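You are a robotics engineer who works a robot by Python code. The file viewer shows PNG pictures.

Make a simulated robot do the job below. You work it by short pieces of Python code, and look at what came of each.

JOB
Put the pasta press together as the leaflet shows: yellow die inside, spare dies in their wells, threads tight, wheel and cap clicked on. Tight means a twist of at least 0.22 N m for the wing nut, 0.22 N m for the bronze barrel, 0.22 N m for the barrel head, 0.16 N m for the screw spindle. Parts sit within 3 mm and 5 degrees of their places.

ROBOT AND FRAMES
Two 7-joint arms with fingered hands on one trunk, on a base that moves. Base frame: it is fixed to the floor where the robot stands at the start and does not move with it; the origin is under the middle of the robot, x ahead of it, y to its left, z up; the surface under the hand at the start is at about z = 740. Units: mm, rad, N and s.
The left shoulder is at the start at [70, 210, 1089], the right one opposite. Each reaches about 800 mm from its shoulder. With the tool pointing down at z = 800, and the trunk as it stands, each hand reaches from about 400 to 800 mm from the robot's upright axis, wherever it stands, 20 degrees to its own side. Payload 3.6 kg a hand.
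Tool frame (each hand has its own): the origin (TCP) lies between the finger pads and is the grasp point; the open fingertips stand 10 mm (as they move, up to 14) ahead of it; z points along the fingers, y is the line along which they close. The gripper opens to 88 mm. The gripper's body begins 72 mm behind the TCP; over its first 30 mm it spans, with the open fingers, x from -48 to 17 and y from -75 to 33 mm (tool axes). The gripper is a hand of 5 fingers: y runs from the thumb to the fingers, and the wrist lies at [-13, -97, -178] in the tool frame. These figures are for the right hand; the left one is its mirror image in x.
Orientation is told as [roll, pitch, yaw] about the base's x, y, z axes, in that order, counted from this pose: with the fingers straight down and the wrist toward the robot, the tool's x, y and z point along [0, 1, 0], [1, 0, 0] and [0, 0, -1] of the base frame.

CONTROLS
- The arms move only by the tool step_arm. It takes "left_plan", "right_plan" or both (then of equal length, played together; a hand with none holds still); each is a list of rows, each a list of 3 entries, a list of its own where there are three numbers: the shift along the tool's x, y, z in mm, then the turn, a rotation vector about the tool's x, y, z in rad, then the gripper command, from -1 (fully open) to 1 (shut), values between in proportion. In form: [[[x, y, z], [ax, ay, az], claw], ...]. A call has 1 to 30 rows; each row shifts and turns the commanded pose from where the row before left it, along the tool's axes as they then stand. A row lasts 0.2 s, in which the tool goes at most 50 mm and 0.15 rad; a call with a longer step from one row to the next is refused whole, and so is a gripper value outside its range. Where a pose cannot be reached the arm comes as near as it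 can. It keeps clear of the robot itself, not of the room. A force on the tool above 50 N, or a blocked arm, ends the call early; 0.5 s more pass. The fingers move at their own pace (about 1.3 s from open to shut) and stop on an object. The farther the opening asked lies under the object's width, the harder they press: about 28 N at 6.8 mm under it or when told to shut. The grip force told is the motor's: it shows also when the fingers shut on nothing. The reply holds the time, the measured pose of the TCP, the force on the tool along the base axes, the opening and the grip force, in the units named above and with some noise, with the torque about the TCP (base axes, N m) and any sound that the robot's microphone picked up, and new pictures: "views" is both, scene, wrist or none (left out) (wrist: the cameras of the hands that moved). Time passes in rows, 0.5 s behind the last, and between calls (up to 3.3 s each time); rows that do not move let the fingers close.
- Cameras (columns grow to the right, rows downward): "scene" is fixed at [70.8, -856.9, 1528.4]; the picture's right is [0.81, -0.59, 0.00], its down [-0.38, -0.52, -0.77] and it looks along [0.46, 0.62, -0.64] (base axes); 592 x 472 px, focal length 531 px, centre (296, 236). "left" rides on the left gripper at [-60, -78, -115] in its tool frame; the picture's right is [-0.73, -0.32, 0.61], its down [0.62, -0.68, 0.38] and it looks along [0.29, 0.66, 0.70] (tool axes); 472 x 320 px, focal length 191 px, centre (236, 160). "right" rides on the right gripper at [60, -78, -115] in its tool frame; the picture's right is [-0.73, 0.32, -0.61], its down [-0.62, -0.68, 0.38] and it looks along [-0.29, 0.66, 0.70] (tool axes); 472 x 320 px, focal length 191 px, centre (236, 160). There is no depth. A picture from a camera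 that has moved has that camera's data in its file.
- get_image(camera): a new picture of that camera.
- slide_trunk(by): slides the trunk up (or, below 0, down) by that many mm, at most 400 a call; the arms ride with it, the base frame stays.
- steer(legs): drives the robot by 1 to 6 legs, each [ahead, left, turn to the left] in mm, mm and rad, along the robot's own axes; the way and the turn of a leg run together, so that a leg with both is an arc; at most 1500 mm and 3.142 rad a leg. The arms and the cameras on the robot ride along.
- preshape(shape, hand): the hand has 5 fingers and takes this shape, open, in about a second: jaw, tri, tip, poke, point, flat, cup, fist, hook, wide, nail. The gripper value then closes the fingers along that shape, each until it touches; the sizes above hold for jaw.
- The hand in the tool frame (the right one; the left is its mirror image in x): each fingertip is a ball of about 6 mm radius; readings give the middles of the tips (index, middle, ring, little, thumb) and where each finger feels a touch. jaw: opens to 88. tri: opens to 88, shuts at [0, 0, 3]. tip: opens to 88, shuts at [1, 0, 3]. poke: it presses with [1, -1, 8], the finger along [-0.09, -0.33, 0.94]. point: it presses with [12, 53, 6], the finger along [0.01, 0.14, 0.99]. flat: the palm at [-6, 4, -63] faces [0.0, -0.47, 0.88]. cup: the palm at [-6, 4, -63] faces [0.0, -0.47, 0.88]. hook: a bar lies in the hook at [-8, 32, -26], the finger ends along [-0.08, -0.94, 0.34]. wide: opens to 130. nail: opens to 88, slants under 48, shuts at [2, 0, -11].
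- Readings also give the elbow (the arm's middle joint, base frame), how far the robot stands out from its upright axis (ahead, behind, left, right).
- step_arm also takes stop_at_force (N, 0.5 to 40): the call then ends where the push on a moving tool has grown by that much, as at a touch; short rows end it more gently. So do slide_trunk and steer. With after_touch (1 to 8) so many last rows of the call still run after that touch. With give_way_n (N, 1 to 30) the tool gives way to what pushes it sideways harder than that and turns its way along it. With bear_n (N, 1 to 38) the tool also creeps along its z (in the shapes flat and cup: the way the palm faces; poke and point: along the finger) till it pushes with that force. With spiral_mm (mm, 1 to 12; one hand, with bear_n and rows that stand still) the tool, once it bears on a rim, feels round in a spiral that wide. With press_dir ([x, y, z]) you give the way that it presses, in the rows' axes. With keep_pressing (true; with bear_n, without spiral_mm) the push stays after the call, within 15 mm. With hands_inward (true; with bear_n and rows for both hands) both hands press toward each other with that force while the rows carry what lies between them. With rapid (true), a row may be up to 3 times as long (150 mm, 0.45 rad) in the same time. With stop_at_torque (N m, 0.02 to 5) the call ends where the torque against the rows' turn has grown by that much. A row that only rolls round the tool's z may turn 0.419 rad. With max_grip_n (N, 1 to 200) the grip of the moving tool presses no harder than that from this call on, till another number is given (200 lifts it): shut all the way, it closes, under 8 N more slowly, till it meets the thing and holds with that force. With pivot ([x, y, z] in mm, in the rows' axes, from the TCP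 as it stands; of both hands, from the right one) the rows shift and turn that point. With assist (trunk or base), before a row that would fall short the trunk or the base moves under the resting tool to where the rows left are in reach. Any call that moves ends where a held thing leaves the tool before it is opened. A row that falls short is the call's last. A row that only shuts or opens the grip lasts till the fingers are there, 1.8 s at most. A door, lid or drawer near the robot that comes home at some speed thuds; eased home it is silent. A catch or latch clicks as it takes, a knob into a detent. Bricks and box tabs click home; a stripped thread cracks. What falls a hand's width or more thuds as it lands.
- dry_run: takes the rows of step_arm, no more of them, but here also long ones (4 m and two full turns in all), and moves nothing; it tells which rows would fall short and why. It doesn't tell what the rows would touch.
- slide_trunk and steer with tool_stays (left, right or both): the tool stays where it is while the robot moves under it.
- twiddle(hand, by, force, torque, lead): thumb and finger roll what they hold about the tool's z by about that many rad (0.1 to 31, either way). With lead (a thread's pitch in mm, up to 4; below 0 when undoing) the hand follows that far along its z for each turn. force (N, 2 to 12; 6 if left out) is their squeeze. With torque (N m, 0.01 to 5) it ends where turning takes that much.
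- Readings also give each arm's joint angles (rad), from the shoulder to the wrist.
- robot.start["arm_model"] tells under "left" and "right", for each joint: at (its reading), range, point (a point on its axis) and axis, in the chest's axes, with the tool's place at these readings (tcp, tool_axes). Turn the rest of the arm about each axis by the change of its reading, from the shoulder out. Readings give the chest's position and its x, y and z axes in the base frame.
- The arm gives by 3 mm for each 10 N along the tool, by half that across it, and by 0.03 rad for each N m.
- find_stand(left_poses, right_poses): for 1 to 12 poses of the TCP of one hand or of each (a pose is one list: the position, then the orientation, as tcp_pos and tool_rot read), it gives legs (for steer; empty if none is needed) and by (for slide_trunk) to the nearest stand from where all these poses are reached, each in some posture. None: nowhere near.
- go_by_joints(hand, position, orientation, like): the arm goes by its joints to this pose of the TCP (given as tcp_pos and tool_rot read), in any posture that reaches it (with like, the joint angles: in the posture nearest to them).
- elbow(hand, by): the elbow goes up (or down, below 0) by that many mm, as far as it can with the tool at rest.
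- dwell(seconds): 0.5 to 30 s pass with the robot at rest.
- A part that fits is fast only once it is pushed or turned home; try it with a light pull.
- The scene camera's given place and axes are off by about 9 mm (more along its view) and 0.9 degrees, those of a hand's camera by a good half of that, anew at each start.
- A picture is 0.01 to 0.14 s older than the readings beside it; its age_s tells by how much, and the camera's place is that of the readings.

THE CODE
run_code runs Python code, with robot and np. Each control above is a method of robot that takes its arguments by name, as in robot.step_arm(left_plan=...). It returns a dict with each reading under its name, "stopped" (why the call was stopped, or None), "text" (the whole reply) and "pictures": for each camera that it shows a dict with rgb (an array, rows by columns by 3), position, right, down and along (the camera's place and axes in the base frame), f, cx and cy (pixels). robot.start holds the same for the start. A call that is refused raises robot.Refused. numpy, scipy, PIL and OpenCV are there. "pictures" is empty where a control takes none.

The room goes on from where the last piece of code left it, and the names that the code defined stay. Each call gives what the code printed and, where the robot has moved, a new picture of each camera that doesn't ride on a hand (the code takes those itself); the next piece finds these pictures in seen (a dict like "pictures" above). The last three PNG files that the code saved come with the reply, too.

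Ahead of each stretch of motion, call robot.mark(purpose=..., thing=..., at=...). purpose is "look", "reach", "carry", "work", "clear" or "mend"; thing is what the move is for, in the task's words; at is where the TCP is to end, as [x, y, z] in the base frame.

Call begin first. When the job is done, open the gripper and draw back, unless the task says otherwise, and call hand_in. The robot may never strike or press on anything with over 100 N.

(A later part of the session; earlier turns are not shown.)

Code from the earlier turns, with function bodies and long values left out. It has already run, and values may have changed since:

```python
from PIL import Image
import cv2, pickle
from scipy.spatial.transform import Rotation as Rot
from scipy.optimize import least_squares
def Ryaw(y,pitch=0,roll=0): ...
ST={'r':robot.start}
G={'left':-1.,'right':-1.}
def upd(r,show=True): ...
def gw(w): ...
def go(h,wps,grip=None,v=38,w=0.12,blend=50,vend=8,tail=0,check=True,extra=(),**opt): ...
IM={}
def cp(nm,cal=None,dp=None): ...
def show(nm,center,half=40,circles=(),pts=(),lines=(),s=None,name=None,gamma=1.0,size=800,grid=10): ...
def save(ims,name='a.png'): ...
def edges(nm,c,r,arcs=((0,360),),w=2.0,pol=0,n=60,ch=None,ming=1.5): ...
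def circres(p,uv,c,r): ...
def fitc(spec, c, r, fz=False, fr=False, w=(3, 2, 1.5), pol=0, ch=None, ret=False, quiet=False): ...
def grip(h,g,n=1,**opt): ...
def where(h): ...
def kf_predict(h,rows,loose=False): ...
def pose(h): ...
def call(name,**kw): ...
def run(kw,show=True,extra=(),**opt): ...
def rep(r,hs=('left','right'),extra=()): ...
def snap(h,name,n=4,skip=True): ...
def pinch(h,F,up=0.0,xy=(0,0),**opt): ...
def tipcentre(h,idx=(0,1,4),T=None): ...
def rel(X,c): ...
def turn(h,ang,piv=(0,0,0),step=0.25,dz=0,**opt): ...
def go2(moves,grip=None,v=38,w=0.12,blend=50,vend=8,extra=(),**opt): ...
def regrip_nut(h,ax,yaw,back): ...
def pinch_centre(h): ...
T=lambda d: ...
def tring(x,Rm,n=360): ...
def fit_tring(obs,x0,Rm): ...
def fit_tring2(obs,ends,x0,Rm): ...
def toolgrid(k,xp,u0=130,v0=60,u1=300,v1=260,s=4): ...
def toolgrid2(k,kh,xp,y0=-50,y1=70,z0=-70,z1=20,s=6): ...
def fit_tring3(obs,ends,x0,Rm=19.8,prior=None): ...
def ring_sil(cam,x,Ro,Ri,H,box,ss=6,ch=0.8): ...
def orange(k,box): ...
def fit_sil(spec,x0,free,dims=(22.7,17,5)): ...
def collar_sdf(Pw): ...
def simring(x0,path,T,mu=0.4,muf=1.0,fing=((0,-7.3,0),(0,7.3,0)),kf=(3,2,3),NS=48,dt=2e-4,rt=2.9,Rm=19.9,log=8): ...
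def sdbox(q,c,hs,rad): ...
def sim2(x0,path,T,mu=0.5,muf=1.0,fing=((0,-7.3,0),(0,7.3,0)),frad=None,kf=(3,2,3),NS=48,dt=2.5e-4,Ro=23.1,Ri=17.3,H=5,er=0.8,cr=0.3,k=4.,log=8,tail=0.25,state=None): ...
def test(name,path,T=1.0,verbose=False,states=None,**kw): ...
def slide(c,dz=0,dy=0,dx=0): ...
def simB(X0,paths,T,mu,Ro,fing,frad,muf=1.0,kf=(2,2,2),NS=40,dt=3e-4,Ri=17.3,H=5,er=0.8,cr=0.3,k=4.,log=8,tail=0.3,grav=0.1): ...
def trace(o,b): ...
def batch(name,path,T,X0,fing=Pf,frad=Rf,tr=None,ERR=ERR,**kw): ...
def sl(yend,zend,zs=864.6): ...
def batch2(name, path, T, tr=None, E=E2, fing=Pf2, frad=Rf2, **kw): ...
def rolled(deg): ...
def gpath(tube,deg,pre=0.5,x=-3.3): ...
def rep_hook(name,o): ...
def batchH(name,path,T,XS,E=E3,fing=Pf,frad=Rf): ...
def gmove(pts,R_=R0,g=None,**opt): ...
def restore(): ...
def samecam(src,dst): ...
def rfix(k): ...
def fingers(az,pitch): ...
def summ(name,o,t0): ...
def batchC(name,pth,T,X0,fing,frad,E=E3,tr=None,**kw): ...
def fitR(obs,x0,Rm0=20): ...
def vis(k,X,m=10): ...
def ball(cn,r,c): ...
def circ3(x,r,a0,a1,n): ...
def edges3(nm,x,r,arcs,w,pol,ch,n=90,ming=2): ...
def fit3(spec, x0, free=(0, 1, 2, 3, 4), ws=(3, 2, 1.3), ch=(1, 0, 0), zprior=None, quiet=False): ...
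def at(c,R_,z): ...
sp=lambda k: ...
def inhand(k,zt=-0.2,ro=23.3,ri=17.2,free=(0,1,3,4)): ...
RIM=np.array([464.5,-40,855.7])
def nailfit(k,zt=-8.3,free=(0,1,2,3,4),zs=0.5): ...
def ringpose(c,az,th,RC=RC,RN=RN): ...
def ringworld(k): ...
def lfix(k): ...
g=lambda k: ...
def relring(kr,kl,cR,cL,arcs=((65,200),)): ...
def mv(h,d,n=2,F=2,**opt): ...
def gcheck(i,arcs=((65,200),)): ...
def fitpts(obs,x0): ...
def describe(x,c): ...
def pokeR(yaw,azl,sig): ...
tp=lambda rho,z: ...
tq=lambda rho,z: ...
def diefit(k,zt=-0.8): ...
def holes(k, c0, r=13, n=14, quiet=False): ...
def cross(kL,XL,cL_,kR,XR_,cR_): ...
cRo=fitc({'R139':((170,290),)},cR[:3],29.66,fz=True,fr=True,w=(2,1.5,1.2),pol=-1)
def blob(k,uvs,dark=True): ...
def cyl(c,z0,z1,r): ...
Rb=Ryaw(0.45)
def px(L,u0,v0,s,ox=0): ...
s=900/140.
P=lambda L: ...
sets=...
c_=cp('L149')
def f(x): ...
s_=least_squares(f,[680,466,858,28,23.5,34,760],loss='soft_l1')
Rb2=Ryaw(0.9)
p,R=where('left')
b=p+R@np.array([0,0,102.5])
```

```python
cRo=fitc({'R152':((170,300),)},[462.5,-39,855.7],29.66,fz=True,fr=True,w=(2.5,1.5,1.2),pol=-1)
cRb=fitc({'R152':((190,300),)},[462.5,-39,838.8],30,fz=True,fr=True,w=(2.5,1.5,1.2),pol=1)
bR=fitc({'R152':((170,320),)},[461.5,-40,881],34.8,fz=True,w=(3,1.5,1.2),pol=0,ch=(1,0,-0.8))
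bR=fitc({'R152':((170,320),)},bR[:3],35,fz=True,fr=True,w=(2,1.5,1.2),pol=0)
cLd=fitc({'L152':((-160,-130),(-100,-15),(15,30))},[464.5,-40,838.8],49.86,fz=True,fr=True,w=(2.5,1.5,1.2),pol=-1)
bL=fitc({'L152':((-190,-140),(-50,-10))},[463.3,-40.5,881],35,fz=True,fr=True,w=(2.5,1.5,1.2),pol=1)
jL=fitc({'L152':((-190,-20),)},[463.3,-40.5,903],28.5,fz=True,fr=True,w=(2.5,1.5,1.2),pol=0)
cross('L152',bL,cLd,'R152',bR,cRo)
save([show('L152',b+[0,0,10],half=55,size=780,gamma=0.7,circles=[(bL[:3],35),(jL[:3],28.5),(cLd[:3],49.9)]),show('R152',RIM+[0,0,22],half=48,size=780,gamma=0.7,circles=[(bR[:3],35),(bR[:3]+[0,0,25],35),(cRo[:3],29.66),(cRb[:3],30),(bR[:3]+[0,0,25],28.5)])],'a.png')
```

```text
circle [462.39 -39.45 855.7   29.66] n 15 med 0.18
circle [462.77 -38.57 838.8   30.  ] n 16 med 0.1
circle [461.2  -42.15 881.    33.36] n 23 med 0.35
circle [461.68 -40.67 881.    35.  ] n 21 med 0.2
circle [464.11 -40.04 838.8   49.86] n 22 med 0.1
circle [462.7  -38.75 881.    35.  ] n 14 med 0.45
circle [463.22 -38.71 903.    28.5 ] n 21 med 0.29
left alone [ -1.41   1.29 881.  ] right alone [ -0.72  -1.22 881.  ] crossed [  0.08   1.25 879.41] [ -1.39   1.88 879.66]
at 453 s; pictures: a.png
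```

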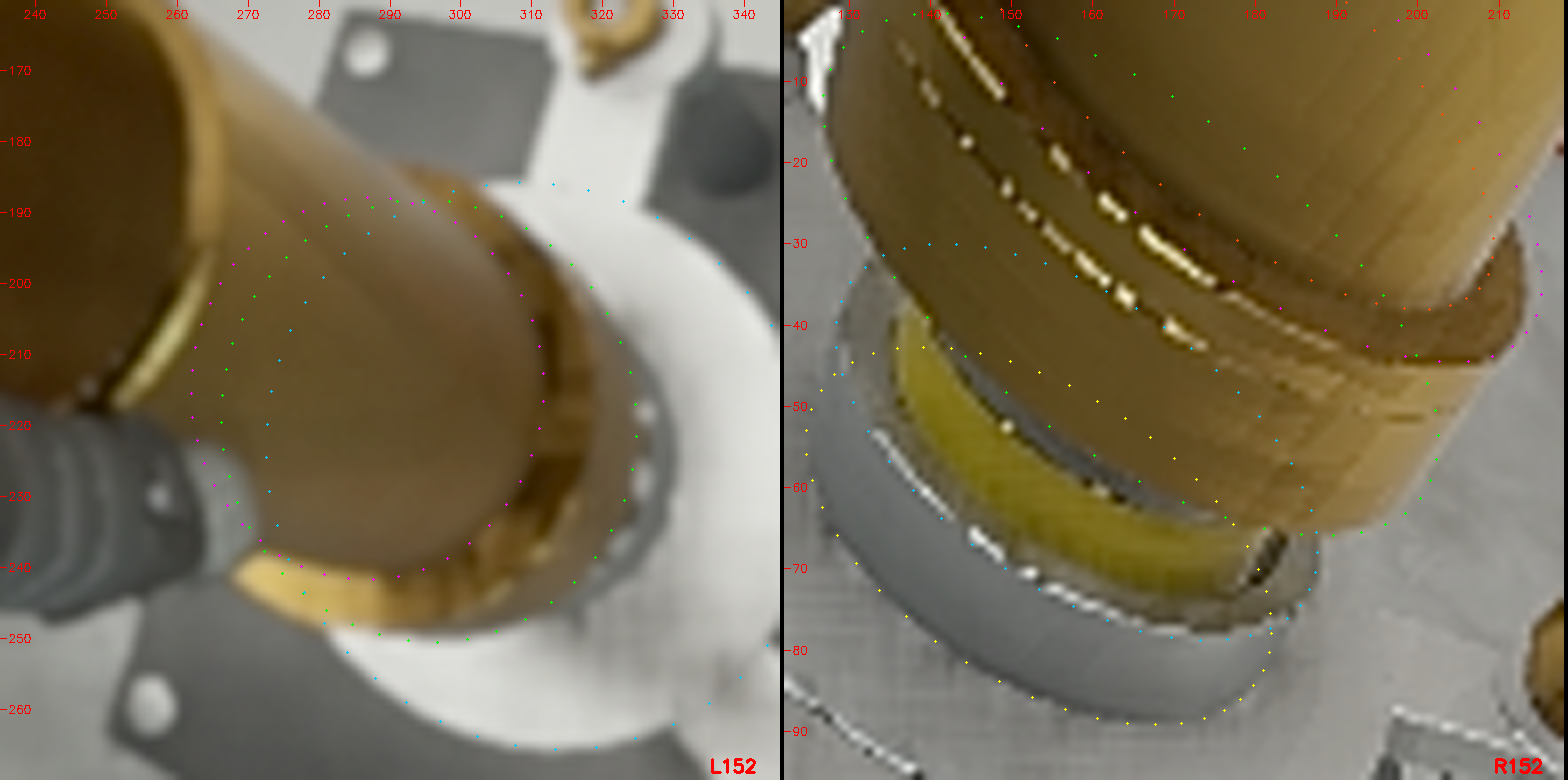

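```python
r=mv('left',[[0.5,-0.6,-3]]+[[0,0,-4.5]]*4+[[0,0,-3]]*8,F=3.5,extra=('fingertips',))
snap('right','R153',4);rfix('R153');snap('left','L153',3);p,R=where('left')
b=p+R@np.array([0,0,103])
bR=fitc({'R153':((170,320),)},[462.4,-39.4,b[2]],34.8,fz=True,fr=True,w=(3,1.5,1.2),pol=0)
save([show('L153',b+[0,0,10],half=55,size=780,gamma=0.7),show('R153',RIM+[0,0,10],half=48,size=780,gamma=0.7,circles=[(bR[:3],34.8),(cRb[:3],30)])],'a.png')
```

```text
rows 13 t 455.3 stopped: stopped in row 11 (left hand): the force on the tool changed by as much as was asked; the commanded pose now lies on the row's line, as far along as the tool got
  left [464.7, -39.2, 951.3] [0.0, -0.003, 0.896] F [-2.0, 2.1, -6.5] T [-0.01, -0.01, 0.03] w 38.8 gf 28.4
   left_fingertips : [[-8.1, 30.0, 2.6], [9.6, 28.9, 4.0], [21.2, -3.6, -54.2], [30.2, -4.1, -60.0], [1.7, -30.8, 3.1]]
   left_touch : [[-7.7, 26.8, 3.1], [7.7, 26.6, 3.8], None, None, [0.8, -27.1, 2.7]]
   left joints allow a turn about the tool's z of : [1.745, -0.524]
  > left [463.97 -39.29 950.75] [  1.19  -2.94 896.61]
circle [462.79 -43.01 847.75  34.8 ] n 18 med 0.11
at 455 s; pictures: scene, a.png
```

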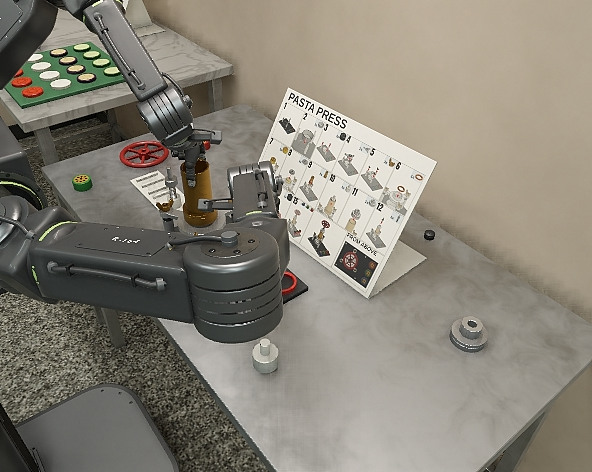

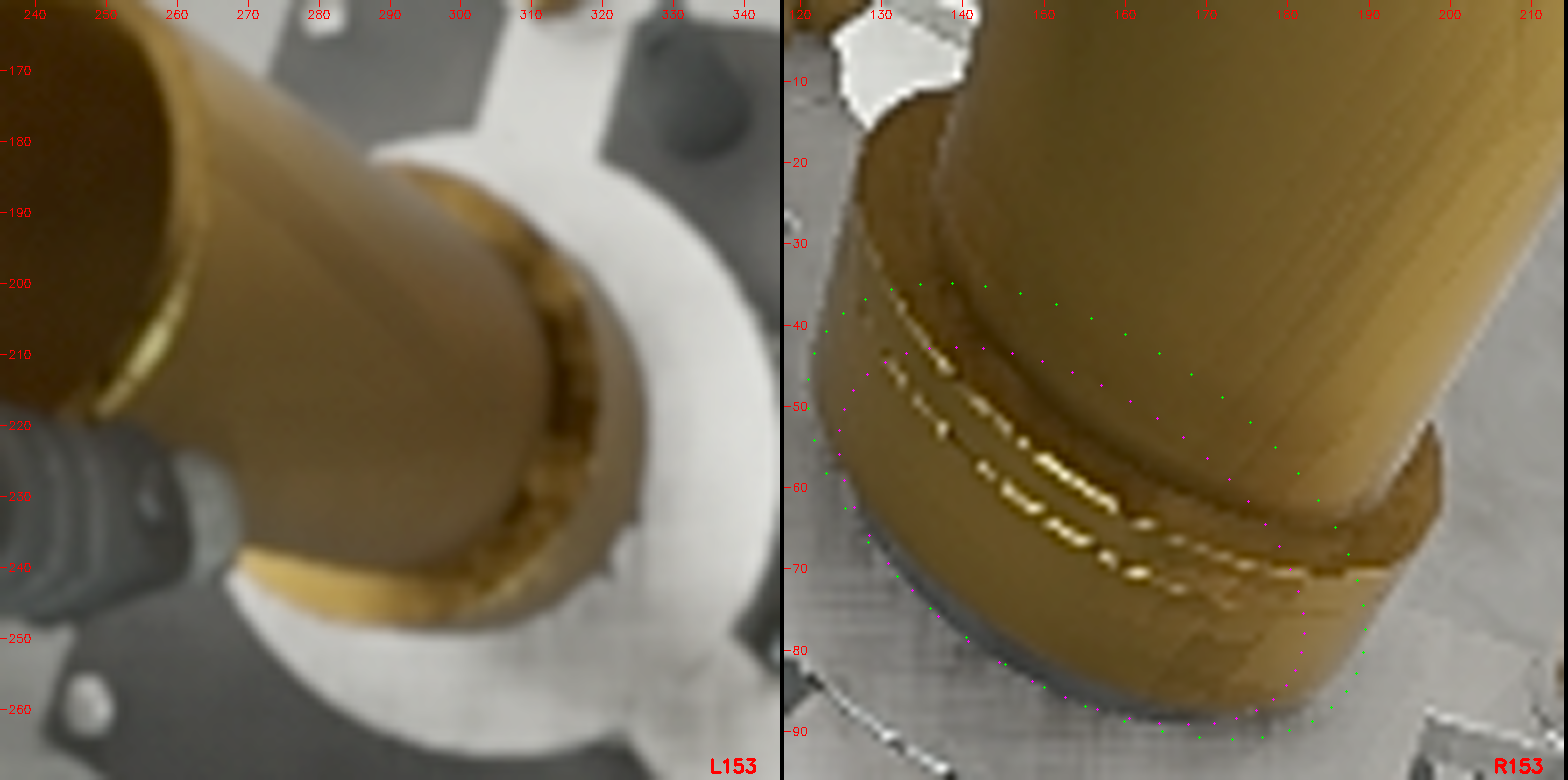

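```python
robot.mark(purpose='work',thing='bronze barrel',at=[464.3,-39.8,945])
r=run({'left_plan':[[[0,0,0],[0,0,0],1]]*4},bear_n=2,extra=('fingertips',))
snap('right','R154',4);rfix('R154');p,R=where('left')
def sockz(k,z0):
    # height of the socket's top edge, taking it as centred on the collar
    x=fitc({k:((185,300),)},[cRo[0],cRo[1],z0],28.5,fz=True,fr=True,w=(2.5,1.5,1.2),pol=0,quiet=True);return x
g=lambda k:IM[k]['rgb'].astype(float).mean(2)[10:80,120:205]
print(cv2.phaseCorrelate(g('R153'),g('R154')))
save([show('R154',RIM+[0,0,10],half=48,size=780,gamma=0.7,circles=[([*cRo[:2],848],34.8),([*cRo[:2],872],34.8),(cRb[:3],30)])],'a.png')
```

```text
rows 4 t 456.2 stopped: None
  left [464.7, -39.4, 951.2] [0.003, -0.004, 0.898] F [-1.0, 3.3, -5.1] T [-0.02, 0.01, 0.04] w 38.5 gf 28.6
   left_mean force : [-0.87, 2.56, -5.86]
   left_fingertips : [[-8.1, 30.0, 2.6], [9.6, 28.9, 4.0], [21.2, -3.6, -54.2], [30.2, -4.1, -60.0], [1.7, -30.8, 3.1]]
   left_touch : [[-7.0, 26.8, 3.2], [8.0, 25.8, 3.4], None, None, [2.2, -26.9, 2.9]]
   left joints allow a turn about the tool's z of : [1.745, -0.524]
  > left [463.93 -39.45 950.68] [  2.28  -3.68 898.07]
((0.014621819624743182, 0.10434117237142715), 0.9935755737107549)
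at 456 s; pictures: scene, a.png
```

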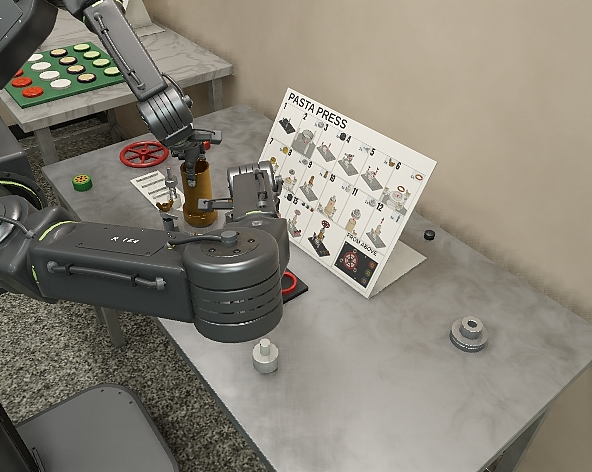

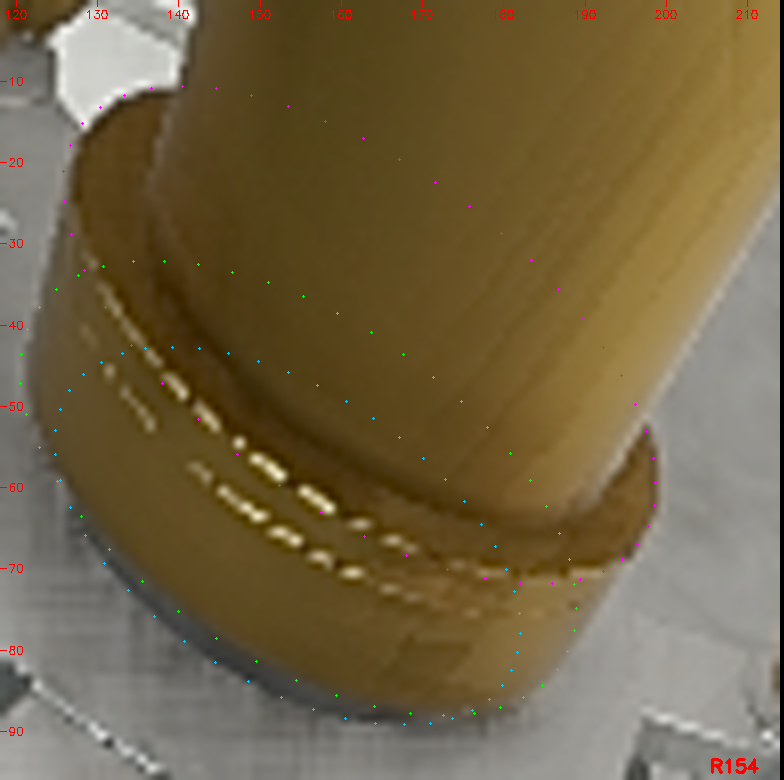

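```python
rows=[[[0,0,0],[0,0,0.3],1]]*12
print(robot.dry_run(left_plan=rows)['text'][:400])
piv=(0.6,-0.3,0)
r=turn('left',1.5,piv=piv,step=0.25,bear_n=3,stop_at_torque=0.3)
snap('right','R155',3);rfix('R155')
print(cv2.phaseCorrelate(g('R154'),g('R155')))
save([show('R155',RIM+[0,0,10],half=48,size=700,gamma=0.7,circles=[([*cRo[:2],848],34.8),([*cRo[:2],872],34.8),(cRb[:3],30)])],'a.png')
```

```text
every row is in reach
left fingertips at the last pose, as now bent (base frame): [[434.0, -46.0, 948.0], [442.0, -61.0, 947.0], [477.0, -58.0, 1006.0], [481.0, -67.0, 1011.0], [493.0, -29.0, 948.0]]
turn t 458.2 stopped: None
  left [465.6, -39.9, 951.2] [-0.001, -0.002, -0.597] F [3.9, 5.0, -4.7] T [0.01, -0.05, 0.05] w 40.0 gf 27.7
   left_touch : [[-5.2, 26.2, 3.0], [6.9, 26.1, 4.3], None, None, [-1.3, -28.4, 2.7]]
   left joints allow a turn about the tool's z of : [0.349, -1.92]
((-0.46633286919097827, 0.2743275717759843), 0.8787466248306978)
at 458 s; pictures: scene, a.png
```

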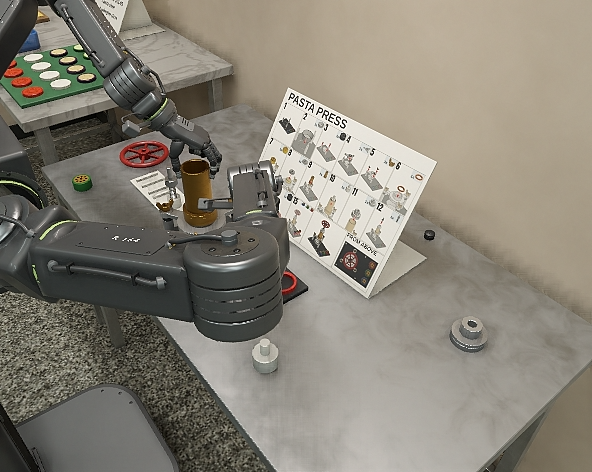

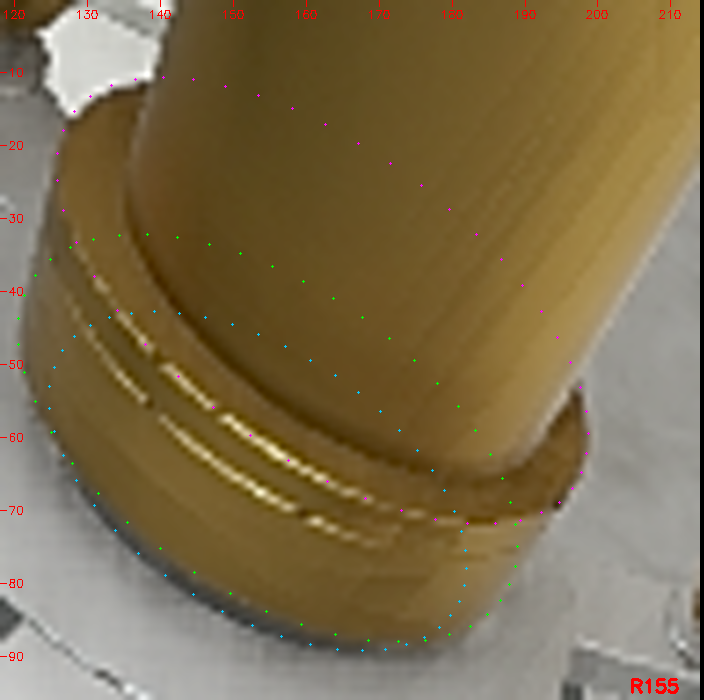

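```python
def screw(h,ang,piv,step=0.25,k=6.0,corr=True,**opt):
    # turn about the work's axis; the first row eases the sideways force that is read
    p,R=pose(h);F=np.array(ST['r'].get(h+'_mean force',ST['r'][h+'_wrist_force']),float);d=R.T@np.array([F[0],F[1],0])/k if corr else np.zeros(3)
    n=int(np.ceil(abs(ang)/step-1e-6));rows=[[[float(d[0])*(i==0),float(d[1])*(i==0),0],[0,0,ang/n],G[h]] for i in range(n)]
    r=upd(robot.step_arm(**{h+'_plan':rows},pivot=[float(a) for a in piv],**opt));kf_predict(h,[],True);print('screw',end=' ');rep(r,[h]);return r
r=screw('left',2.05,piv,bear_n=3,stop_at_torque=0.3)
snap('right','R156',3);rfix('R156')
def sock(k,z0):
    x=fitc({k:((160,215),(295,345))},[cRo[0],cRo[1],z0],34.8,fz=True,fr=True,w=(2,1.5,1.2),pol=0,quiet=True);return x
save([show('R156',RIM+[0,0,10],half=48,size=700,gamma=0.7,circles=[([*cRo[:2],848],34.8),([*cRo[:2],872],34.8),(cRb[:3],30)])],'a.png')
```

```text
screw t 460.6 stopped: None
  left [463.8, -40.6, 950.2] [0.006, -0.003, -2.65] F [2.0, -4.7, -3.1] T [-0.03, 0.06, 0.04] w 39.2 gf 28.1
   left_touch : [[-7.1, 27.3, 3.6], [6.4, 26.3, 4.3], None, None, [1.1, -28.0, 3.5]]
   left joints allow a turn about the tool's z of : [0.175, -1.571]
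at 461 s; pictures: scene, a.png
```

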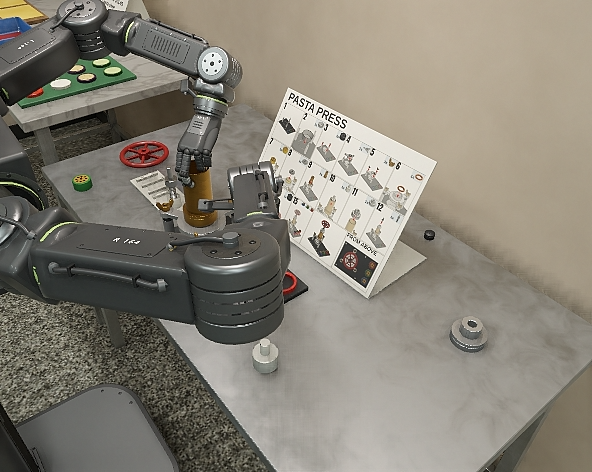

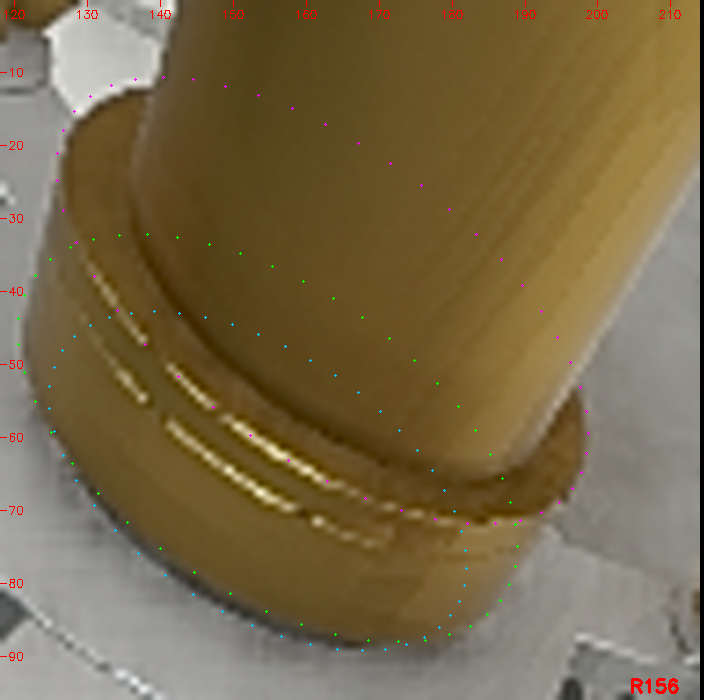

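```python
def shift(k0,k1,box):
    a=IM[k0]['rgb'].astype(np.float32).mean(2);b=IM[k1]['rgb'].astype(np.float32).mean(2)
    u0,v0,u1,v1=box;W=np.eye(2,3,dtype=np.float32);W[0,2]=u0;W[1,2]=v0
    cc,W=cv2.findTransformECC(a[v0:v1,u0:u1],b,W,cv2.MOTION_TRANSLATION,(3,100,1e-6),None,1);return np.array([W[0,2]-u0,W[1,2]-v0])
def barz(k,k0='R154'):
    s=shift(k0,k,(60,90,260,170))
    Ed=np.vstack([edges(k,[cRo[0],cRo[1],871],34.8,((140,175),(335,370)),2.5,0)])-s
    c_=cp(k);f=lambda z:circres(c_,Ed,np.array([cRo[0],cRo[1],z[0]]),34.8);zz=least_squares(f,[871],loss='soft_l1',f_scale=0.3).x[0]
    Eb=edges(k,[cRo[0],cRo[1],847],34.8,((195,290),),1.6,-1,ch=(1,0,-0.7))-s
    zb=least_squares(lambda z:circres(c_,Eb,np.array([cRo[0],cRo[1],z[0]]),34.8),[847],loss='soft_l1',f_scale=0.3).x[0]
    print(k,'static shift',s.round(2),'socket top %.2f bottom %.2f'%(zz,zb))
for k in('R153','R154','R155','R156'):barz(k)
Image.fromarray(cv2.resize(IM['R156']['rgb'].astype(np.uint8),None,fx=2.5,fy=2.5,interpolation=cv2.INTER_CUBIC)).save('a.png')
```

```text
R153 static shift [ 0.06 -0.13] socket top 872.13 bottom 848.65
R154 static shift [0. 0.] socket top 872.15 bottom 848.56
R155 static shift [-0.25  0.17] socket top 871.49 bottom 847.80
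R156 static shift [ 0.17 -0.43] socket top 870.31 bottom 847.32
at 461 s; pictures: a.png
```

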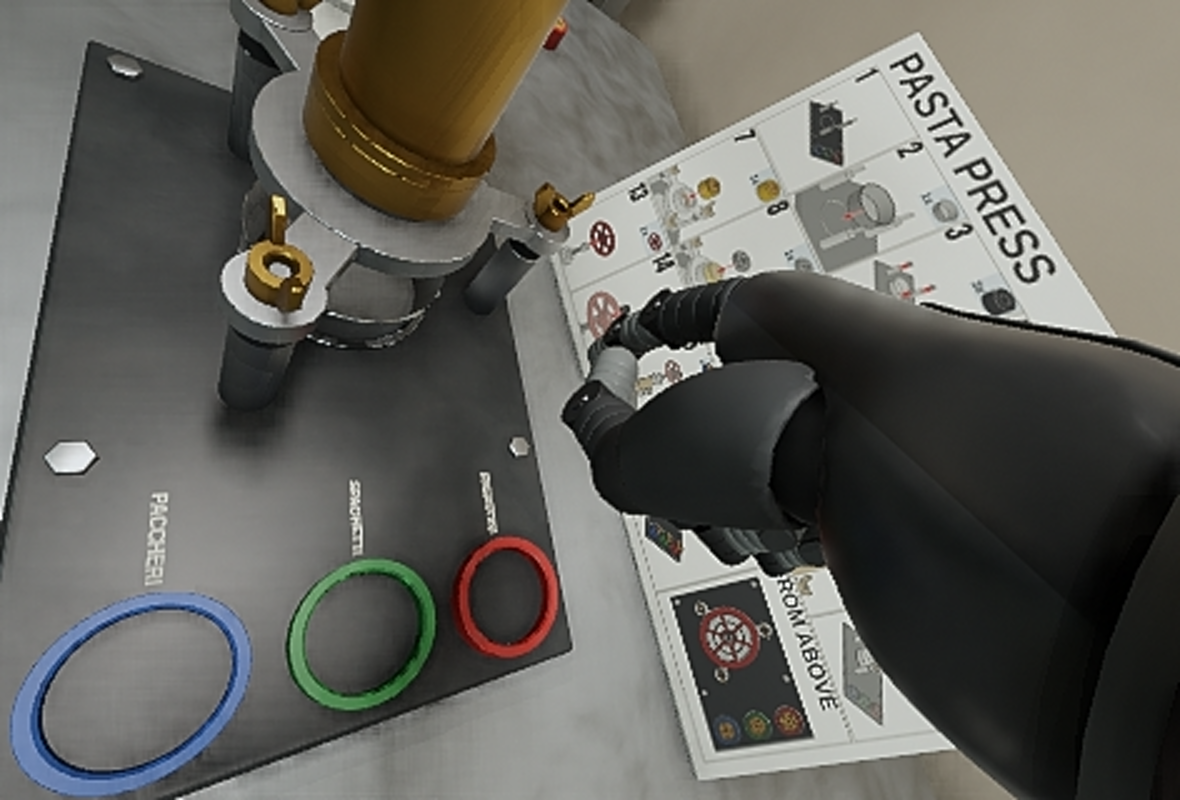

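```python
def regrip(h,ang,wopen,F,to=None,dz=0,step=0.4):
    p,R=pose(h);n=int(np.ceil(abs(ang)/step));g=gw(wopen)
    rows=[[[0,0,0],[0,0,0],g]]
    if to is not None:
        d=R.T@np.r_[np.array(to)[:2]-p[:2],-dz]
        if np.linalg.norm(d)>0.8:rows.append([[float(a) for a in d],[0,0,0],g])
    rows+=[[[0,0,0],[0,0,-ang/n],g]]*n+[[[0,0,0],[0,0,0],1]]
    return run({h+'_plan':rows},max_grip_n=F,extra=('fingertips',))
r=regrip('left',3.75,70,28)
ct=tipcentre('left');print(ct)
r=screw('left',3.7,(0.3,-0.3,0),step=0.3,bear_n=3,stop_at_torque=0.3)
snap('right','R157',3);rfix('R157');barz('R157')
```

```text
rows 12 t 468.0 stopped: None
  left [462.6, -39.2, 949.2] [-0.004, -0.001, 1.098] F [0.4, 1.6, -0.4] T [-0.02, 0.0, -0.05] w 40.5 gf 28.1
   left_fingertips : [[-7.2, 29.7, 2.7], [7.2, 29.3, 2.7], [21.5, -6.6, -50.7], [30.0, -6.7, -56.2], [-0.1, -30.7, 2.5]]
   left_touch : [[-6.7, 26.6, 3.7], [7.3, 25.8, 3.3], None, None, [0.4, -27.9, 2.4]]
   left joints allow a turn about the tool's z of : [1.92, -0.349]
(array([-0.82, -0.17]), np.float64(30.540768199341457))
screw t 471.2 stopped: None
  left [463.9, -41.4, 945.5] [0.012, 0.006, -2.6] F [5.8, -3.6, 4.2] T [-0.05, 0.02, 0.06] w 40.0 gf 28.0
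   left_touch : [[-6.5, 25.8, 2.9], [7.6, 25.0, 2.8], None, None, [-0.3, -29.0, 1.8]]
   left joints allow a turn about the tool's z of : [0.175, -1.571]
R157 static shift [ 0.13 -0.48] socket top 868.17 bottom 846.49
at 471 s; pictures: scene
```

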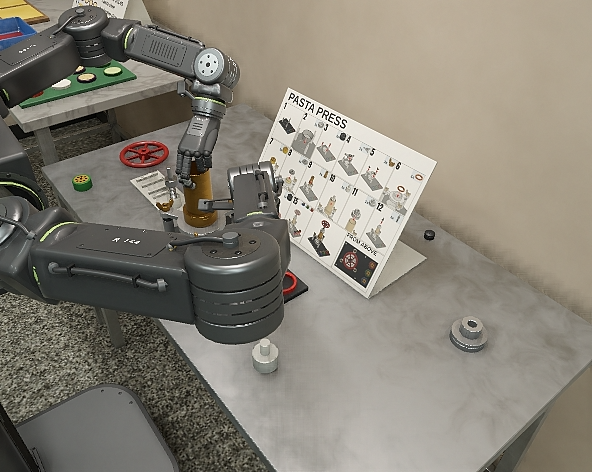

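```python
r=regrip('left',3.75,70,28,to=(464.6,-40.6))
r=screw('left',3.75,(0.3,-0.3,0),step=0.3,bear_n=3,stop_at_torque=0.3)
snap('right','R158',3);rfix('R158');barz('R158')
```

```text
rows 12 t 478.1 stopped: None
  left [461.7, -39.4, 944.8] [-0.001, 0.0, 1.147] F [0.0, 0.1, 0.0] T [-0.03, 0.0, 0.05] w 45.3 gf 28.0
   left_fingertips : [[-7.3, 31.3, 3.2], [8.4, 28.8, 2.8], [20.5, -6.1, -49.2], [30.0, -7.5, -54.6], [0.1, -29.2, 2.9]]
   left_touch : [[-6.8, 29.3, 3.0], [7.3, 27.7, 2.8], None, None, [0.7, -25.5, 3.1]]
   left joints allow a turn about the tool's z of : [2.094, -0.175]
screw t 481.4 stopped: None
  left [463.4, -42.1, 942.4] [0.009, 0.007, -2.6] F [9.2, -4.0, 5.5] T [0.03, 0.05, 0.03] w 39.2 gf 28.3
   left_touch : [[-7.2, 27.3, 3.2], [6.7, 26.5, 3.3], None, None, [0.6, -27.9, 2.2]]
   left joints allow a turn about the tool's z of : [0.175, -1.571]
R158 static shift [-0.02 -0.57] socket top 867.60 bottom 845.43
at 481 s; pictures: scene
```

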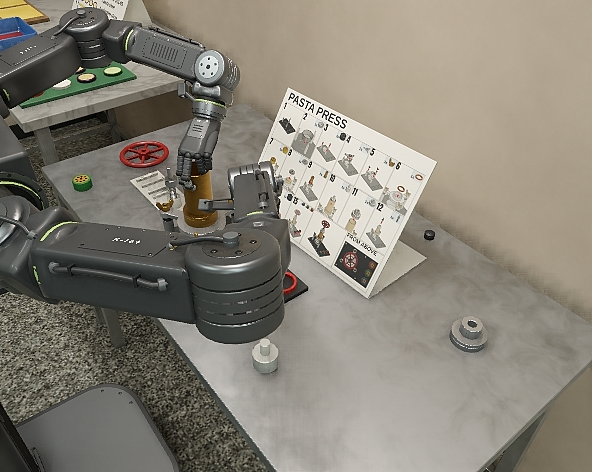

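```python
def barz(k,zg,k0='R154'):
    s=shift(k0,k,(60,90,260,170));c_=cp(k)
    for it in range(2):
        Ed=np.vstack([edges(k,[cRo[0],cRo[1],zg],34.8,((140,175),(335,370)),2.0,0)])-s
        zg=least_squares(lambda z:circres(c_,Ed,np.array([cRo[0],cRo[1],z[0]]),34.8),[zg],loss='soft_l1',f_scale=0.3).x[0]
    print(k,'socket top %.2f'%zg);return zg
for k,z in(('R156',870.3),('R157',868.4),('R158',866.5)):barz(k,z)
AX=np.array([464.6,-40.1])
def axis_in_tool(h,r,rad):
    t=np.array([r[h+'_fingertips'][i] for i in(0,1,4)])[:,:2]
    s=least_squares(lambda x:np.r_[np.linalg.norm(t-x[:2],axis=1)-x[2],0.3*x[0]],[0,0,rad]);return s.x
r=regrip('left',3.75,70,28,to=AX+[0.8,0.5])
a=axis_in_tool('left',r,30.5);print(a)
r=screw('left',3.75,(0.3,a[1],0),step=0.3,bear_n=3,stop_at_torque=0.3)
snap('right','R159',3);rfix('R159');barz('R159',864.7)
save([show('R159',RIM+[0,0,5],half=48,size=700,gamma=0.7,circles=[([*cRo[:2],840.7],34.8),([*cRo[:2],864.7],34.8)])],'a.png')
```

```text
R156 socket top 870.08
R157 socket top 868.35
R158 socket top 866.82
rows 13 t 488.7 stopped: None
  left [462.4, -37.3, 941.2] [-0.002, -0.001, 1.145] F [-1.3, -1.9, 0.5] T [0.0, -0.05, -0.02] w 40.8 gf 28.4
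   left_fingertips : [[-9.4, 29.0, 2.8], [8.7, 28.0, 2.7], [20.8, -6.0, -50.6], [30.1, -5.2, -55.9], [0.7, -31.8, 1.9]]
   left_touch : [[-7.4, 27.1, 2.9], [7.7, 25.8, 3.1], None, None, [-0.8, -28.0, 2.0]]
   left joints allow a turn about the tool's z of : [2.094, -0.349]
[-1.3  -0.99 30.87]
screw t 492.0 stopped: None
  left [463.3, -41.6, 938.9] [0.014, 0.007, -2.599] F [7.4, -8.0, 3.9] T [-0.07, 0.0, 0.05] w 39.5 gf 27.7
   left_touch : [[-6.3, 25.8, 2.3], [7.0, 25.9, 3.0], None, None, [2.0, -27.7, 2.5]]
   left joints allow a turn about the tool's z of : [0.349, -1.396]
R159 socket top 865.47
at 492 s; pictures: scene, a.png
```

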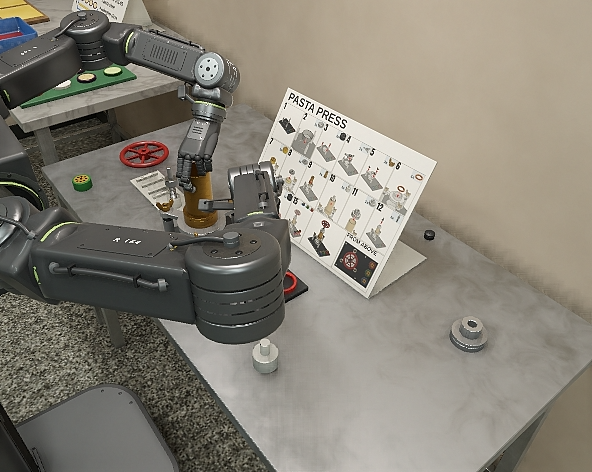

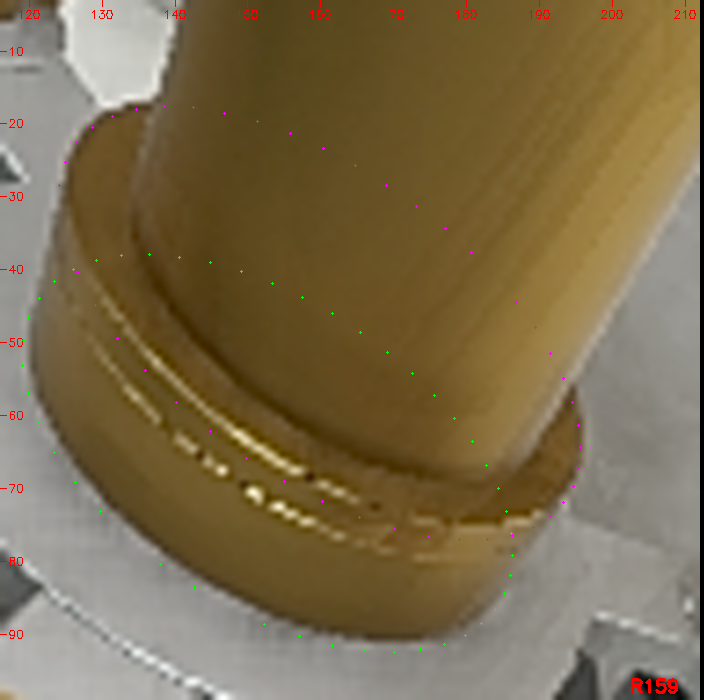

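```python
def screw(h,ang,piv,step=0.25,k=6.0,corr=True,drift=(0,0),dz=0,**opt):
    p,R=pose(h);F=np.array(ST['r'].get(h+'_mean force',ST['r'][h+'_wrist_force']),float);d0=np.array([F[0],F[1],0])/k if corr else np.zeros(3)
    n=int(np.ceil(abs(ang)/step-1e-6));rows=[]
    for i in range(n):
        d=R.T@(d0*(i==0)+np.array([drift[0],drift[1],-dz])/n);rows.append([[float(a) for a in d],[0,0,ang/n],G[h]]);R=R@Rot.from_rotvec([0,0,ang/n]).as_matrix()
    r=upd(robot.step_arm(**{h+'_plan':rows},pivot=[float(a) for a in piv],**opt));kf_predict(h,[],True);print('screw',end=' ');rep(r,[h]);return r
r=regrip('left',3.75,70,28,to=AX+[0.3,-0.5],dz=-3)
a=axis_in_tool('left',r,30.5);print(a)
r=screw('left',3.75,(0.3,a[1],0),step=0.22,drift=(1.1,-1.0),bear_n=2,stop_at_torque=0.3)
snap('right','R160',3);rfix('R160');barz('R160',864)
save([show('R160',RIM+[0,0,5],half=48,size=700,gamma=0.7,circles=[([*cRo[:2],839],34.8),([*cRo[:2],863],34.8)])],'a.png')
```

```text
rows 13 t 498.0 stopped: None
  left [461.8, -38.3, 939.7] [0.0, 0.002, 1.147] F [-1.1, -1.4, -0.2] T [0.01, 0.0, 0.04] w 47.5 gf 28.3
   left_fingertips : [[-7.1, 30.1, 3.7], [7.7, 27.9, 2.9], [20.0, -6.2, -48.1], [29.7, -7.3, -52.7], [-0.5, -32.5, 2.0]]
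   left_touch : [[-7.1, 26.7, 4.0], [6.4, 24.6, 2.8], None, None, [-0.4, -28.3, 1.3]]
   left joints allow a turn about the tool's z of : [2.094, -0.349]
[-2.33 -1.26 31.28]
screw t 502.2 stopped: None
  left [465.7, -41.3, 938.7] [0.013, 0.004, -2.594] F [9.6, -9.6, 3.4] T [-0.05, 0.02, 0.12] w 39.3 gf 28.1
   left_touch : [[-5.9, 26.1, 2.6], [8.0, 24.5, 3.2], None, None, [0.1, -29.4, 2.5]]
   left joints allow a turn about the tool's z of : [0.349, -1.396]
R160 socket top 863.75
at 502 s; pictures: scene, a.png
```

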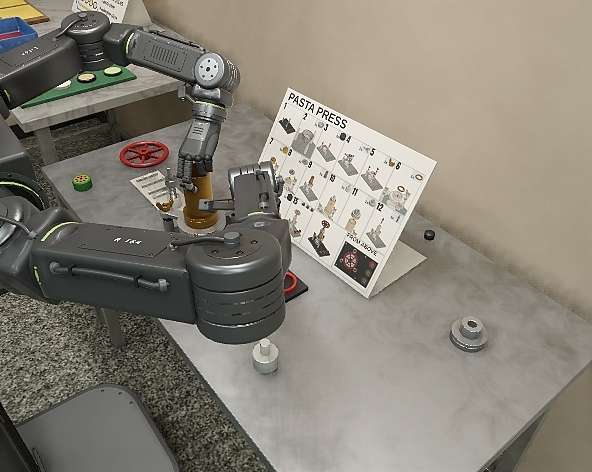

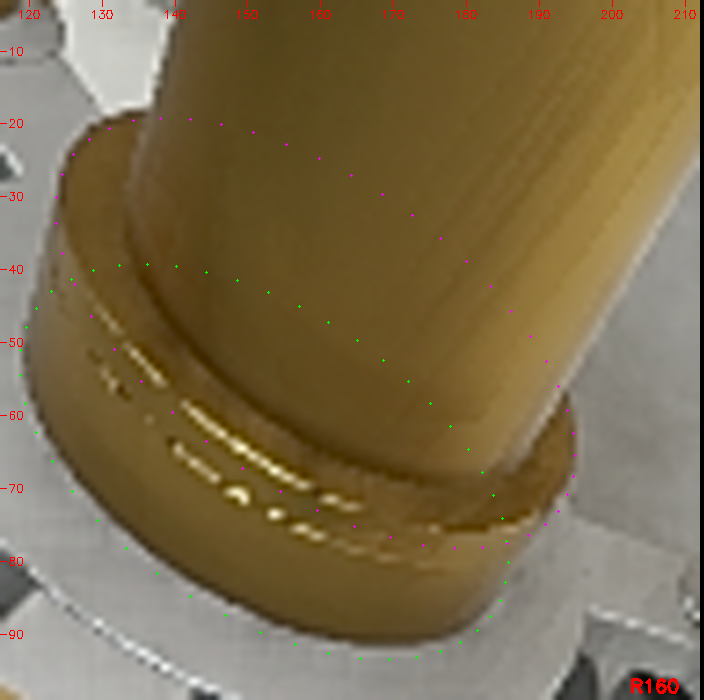

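```python
def pivot_est(h,r,AXw,rad):
    a=axis_in_tool(h,r,rad);p,R=pose(h);w=R.T@np.r_[np.array(AXw)-p[:2],0];print('pivot by tips',a[:2],'by world',w[:2]);return np.r_[(a[:2]+w[:2])/2,0]
def axtorque(h,AXw,t=0.6):
    r=call('dwell',seconds=t);p,R=pose(h);F=np.array(r[h+'_mean force']);Tz=r[h+'_ft_torque'][2]+np.cross(np.r_[p[:2]-np.array(AXw),0]/1000,F)[2]
    print('at rest: F',F,'T',r[h+'_ft_torque'],'about the axis %.3f'%Tz);return Tz
r=regrip('left',2.6,70,28,to=AX+[0.5,-0.7])
pv=pivot_est('left',r,AX,30.5)
r=screw('left',2.6,pv,step=0.13,bear_n=2,stop_at_torque=0.33)
axtorque('left',AX)
snap('right','R161',3);rfix('R161');barz('R161',863.3)
```

```text
rows 9 t 509.1 stopped: None
  left [460.3, -39.4, 938.7] [0.003, -0.003, -0.004] F [-1.0, -1.0, -0.1] T [-0.01, 0.04, -0.01] w 42.2 gf 28.0
   left_fingertips : [[-8.4, 32.2, 3.2], [7.1, 33.7, 3.1], [21.2, -5.5, -51.8], [29.7, -7.1, -56.2], [-0.7, -28.0, 2.3]]
   left_touch : [[-6.8, 31.0, 3.0], [6.6, 31.3, 2.4], None, None, [0.2, -24.2, 4.0]]
   left joints allow a turn about the tool's z of : [0.873, -1.396]
pivot by tips [1.31 2.97] by world [-0.6  4.7]
screw t 510.6 stopped: stopped in row 4 (left hand): the torque grew by the amount asked; the commanded pose is now the measured one
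  left [459.8, -37.5, 937.0] [0.002, 0.002, -0.407] F [-1.7, -1.1, -0.2] T [0.0, -0.04, 0.4] w 41.7 gf 28.3
   left_touch : [[-6.6, 30.0, 2.7], [7.8, 30.3, 3.0], None, None, [-2.9, -24.2, 3.1]]
   left joints allow a turn about the tool's z of : [0.524, -1.745]
at rest: F [-1.8  -1.94 -0.21] T [0.03, -0.08, 0.36] about the axis 0.373
R161 socket top 862.37
at 511 s; pictures: scene
```

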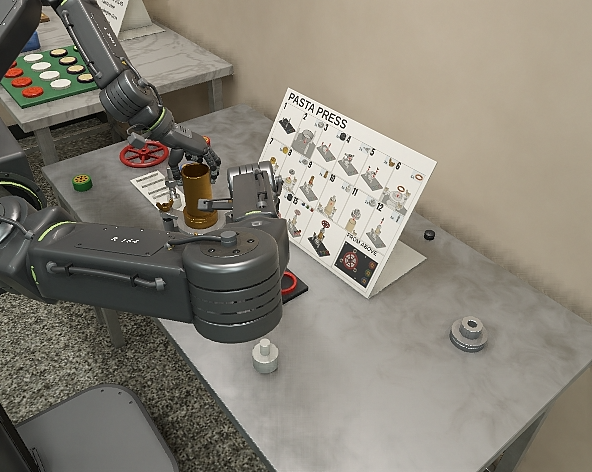

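```python
PI=np.array([403.5,-355.5,740.]);ks=sorted([(round(vis(k,PI+[0,0,30])[1]),k) for k in IM if vis(k,PI,25)[0] and vis(k,PI+[0,0,58],25)[0] and k[0]=='R']);print(ks[:12])
HD=np.array([741,-536.7,740.]);kh=sorted([(round(vis(k,HD+[0,0,30])[1]),k) for k in IM if vis(k,HD,20)[0] and vis(k,HD+[0,0,41],20)[0] and k[0]=='R']);print(kh[:12])
save([show(k,PI+[0,0,29],half=h,size=520,gamma=1.3,circles=cyl(PI,740,772,22.5)+cyl(PI,772,798,8)) for k,h in(('R104',34),('S148',22),(ks[0][1],50))],'a.png')
save([show(k,HD+[0,0,20],half=h,size=520,gamma=1.0,circles=cyl(HD,740,760,33)+cyl(HD,760,781,18)) for k,h in((kh[0][1],50),(kh[1][1],50),('S148',26))],'b.png')
```

```text
[(221, 'R100'), (221, 'R101'), (221, 'R102'), (221, 'R103'), (221, 'R104'), (221, 'R52'), (221, 'R55'), (221, 'R56'), (221, 'R57'), (221, 'R58'), (221, 'R59'), (221, 'R60')]
[(249, 'R27'), (249, 'R28'), (276, 'R26'), (344, 'R112'), (346, 'R111'), (364, 'R114'), (365, 'R115'), (365, 'R17'), (375, 'R113'), (375, 'R116'), (375, 'R117'), (414, 'R118')]
at 511 s; pictures: a.png, b.png
```

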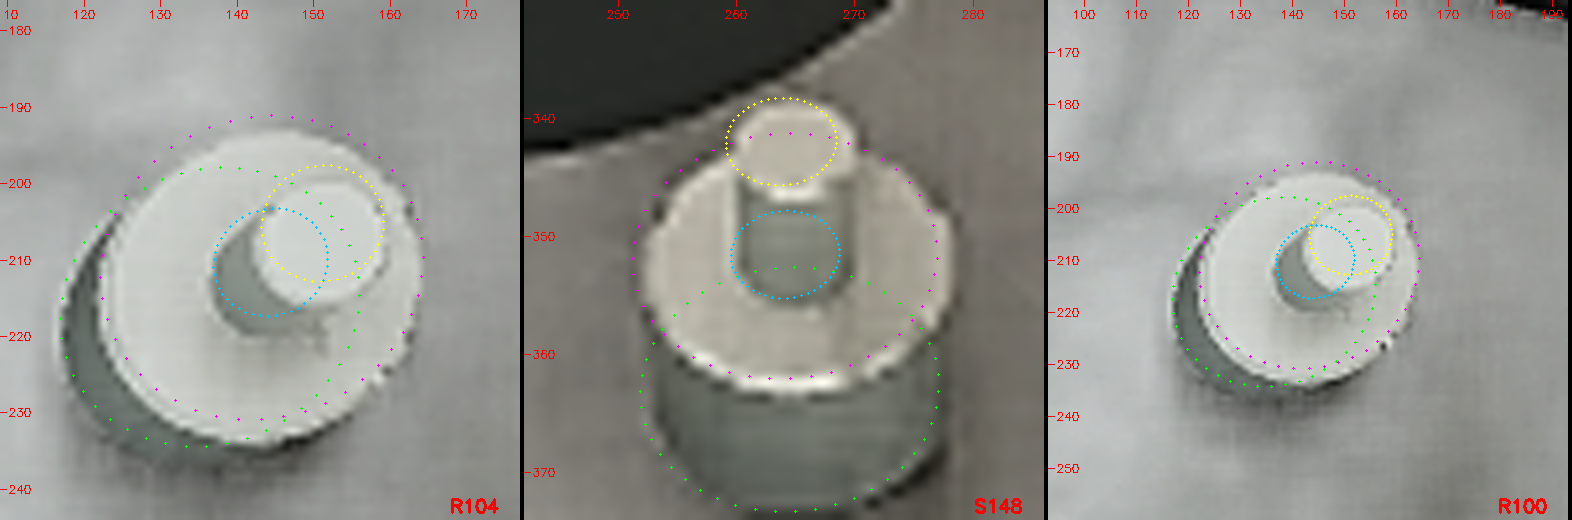

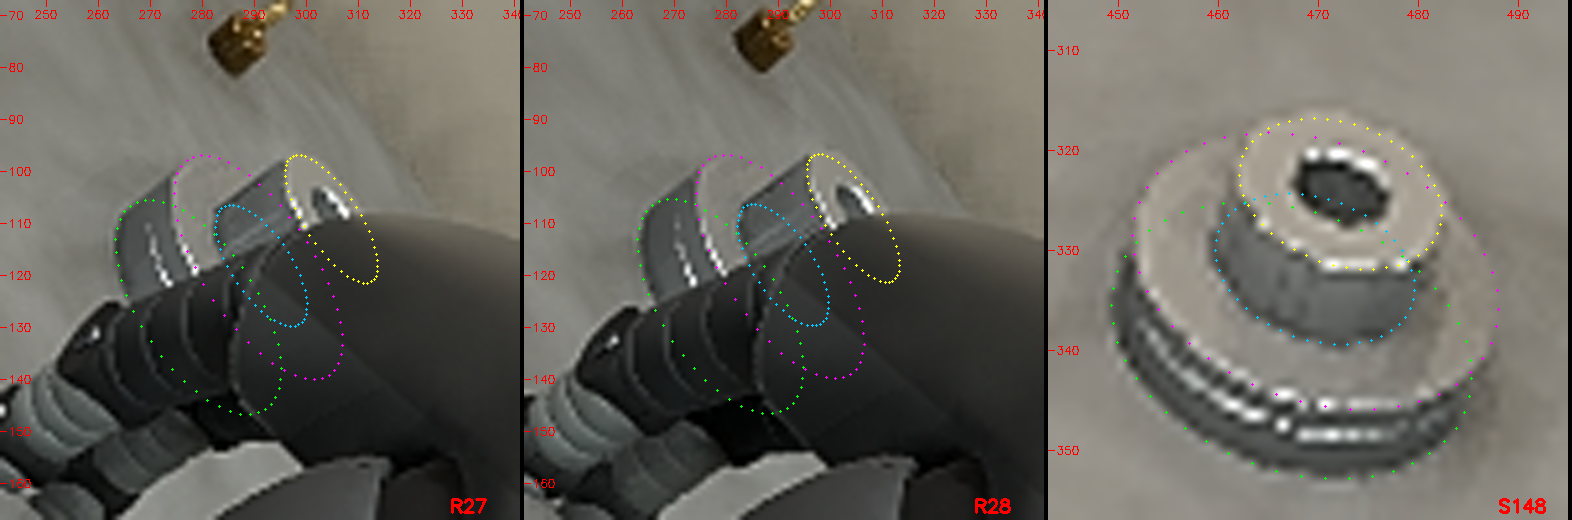

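```python
PI=np.array([403.5,-358.2,798.])
robot.mark(purpose='clear',thing='bronze barrel',at=[505,105,1000])
r=grip('left',gw(70))
robot.mark(purpose='reach',thing='piston',at=[403.5,-358.2,797])
r=call('preshape',shape='tri',hand='right');G['right']=-1
p,R=pose('left');R9=Ryaw(0.9)
r=go2({'left':[(p+[0,0,62],R),((505,105,1000),Ryaw(-1.2))],'right':[((410,-345,860),R9),((403.5,-358.2,818),R9)]},grip={'right':gw(34)},blend=20,vend=6,extra=('fingertips',))
snap('right','R162',5);snap('left','L162',5);p,R=where('right');where('left')
pt=fitc({'R162':None},PI,9,fz=True,w=(3,2,1.2),pol=-1);pb=fitc({'R162':((60,250),)},[*PI[:2],772],23,fz=True,w=(3,2,1.2),pol=-1);pg=fitc({'R162':((130,260),)},[*PI[:2],739.8],23,fz=True,w=(3,2,1.2),pol=1)
BT=np.array([464.5,-40,956.5])
save([show('R162',PI-[0,0,25],half=50,size=780,gamma=1.2,circles=[(pt[:3],pt[3]),(pb[:3],pb[3]),(pg[:3],pg[3])]),show('L162',BT,half=45,size=780,gamma=0.7,circles=[(BT,28.5),(BT,24)])],'a.png')
```

```text
rows 1 t 512.9 stopped: None
  left [459.8, -37.1, 936.6] [0.001, 0.003, -0.415] F [1.1, -0.5, -0.7] T [0.02, -0.04, 0.0] w 69.2 gf 0.0
   left_mean force : [-0.65, -0.67, -0.36]
   left joints allow a turn about the tool's z of : [0.524, -1.745]
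rows 12 t 517.3 stopped: None
  left [504.1, 103.0, 999.4] [-0.002, 0.001, -1.2] F [-0.5, 0.5, -0.4] T [0.01, -0.01, 0.03] w 68.6 gf 0.0
  right [402.4, -358.3, 817.2] [0.002, 0.001, 0.895] F [0.0, -1.0, -0.2] T [0.01, 0.02, -0.03] w 34.6 gf 0.0
   left_fingertips : [[-7.3, 40.7, 3.3], [7.2, 42.0, 2.9], [20.8, -6.0, -47.0], [31.1, -5.5, -53.6], [-0.6, -41.7, 1.9]]
   right_fingertips : [[6.7, 22.8, 3.2], [-6.8, 22.9, 2.9], [-21.4, -5.6, -46.0], [-31.0, -6.7, -51.9], [-0.3, -23.9, 1.3]]
   left joints allow a turn about the tool's z of : [1.047, -2.618]
   right joints allow a turn about the tool's z of : [0.873, -1.92]
  > right [ 402.7  -358.24  817.71] [  1.94   1.13 896.14]
  > left [ 504.83  104.28 1000.07] [   -1.23     0.63 -1200.55]
circle [ 402.03 -357.58  798.      8.26] n 54 med 0.15
circle [ 402.53 -357.95  772.     22.32] n 29 med 0.14
circle [ 406.   -358.09  739.8    24.28] n 16 med 0.12
at 517 s; pictures: scene, a.png
```

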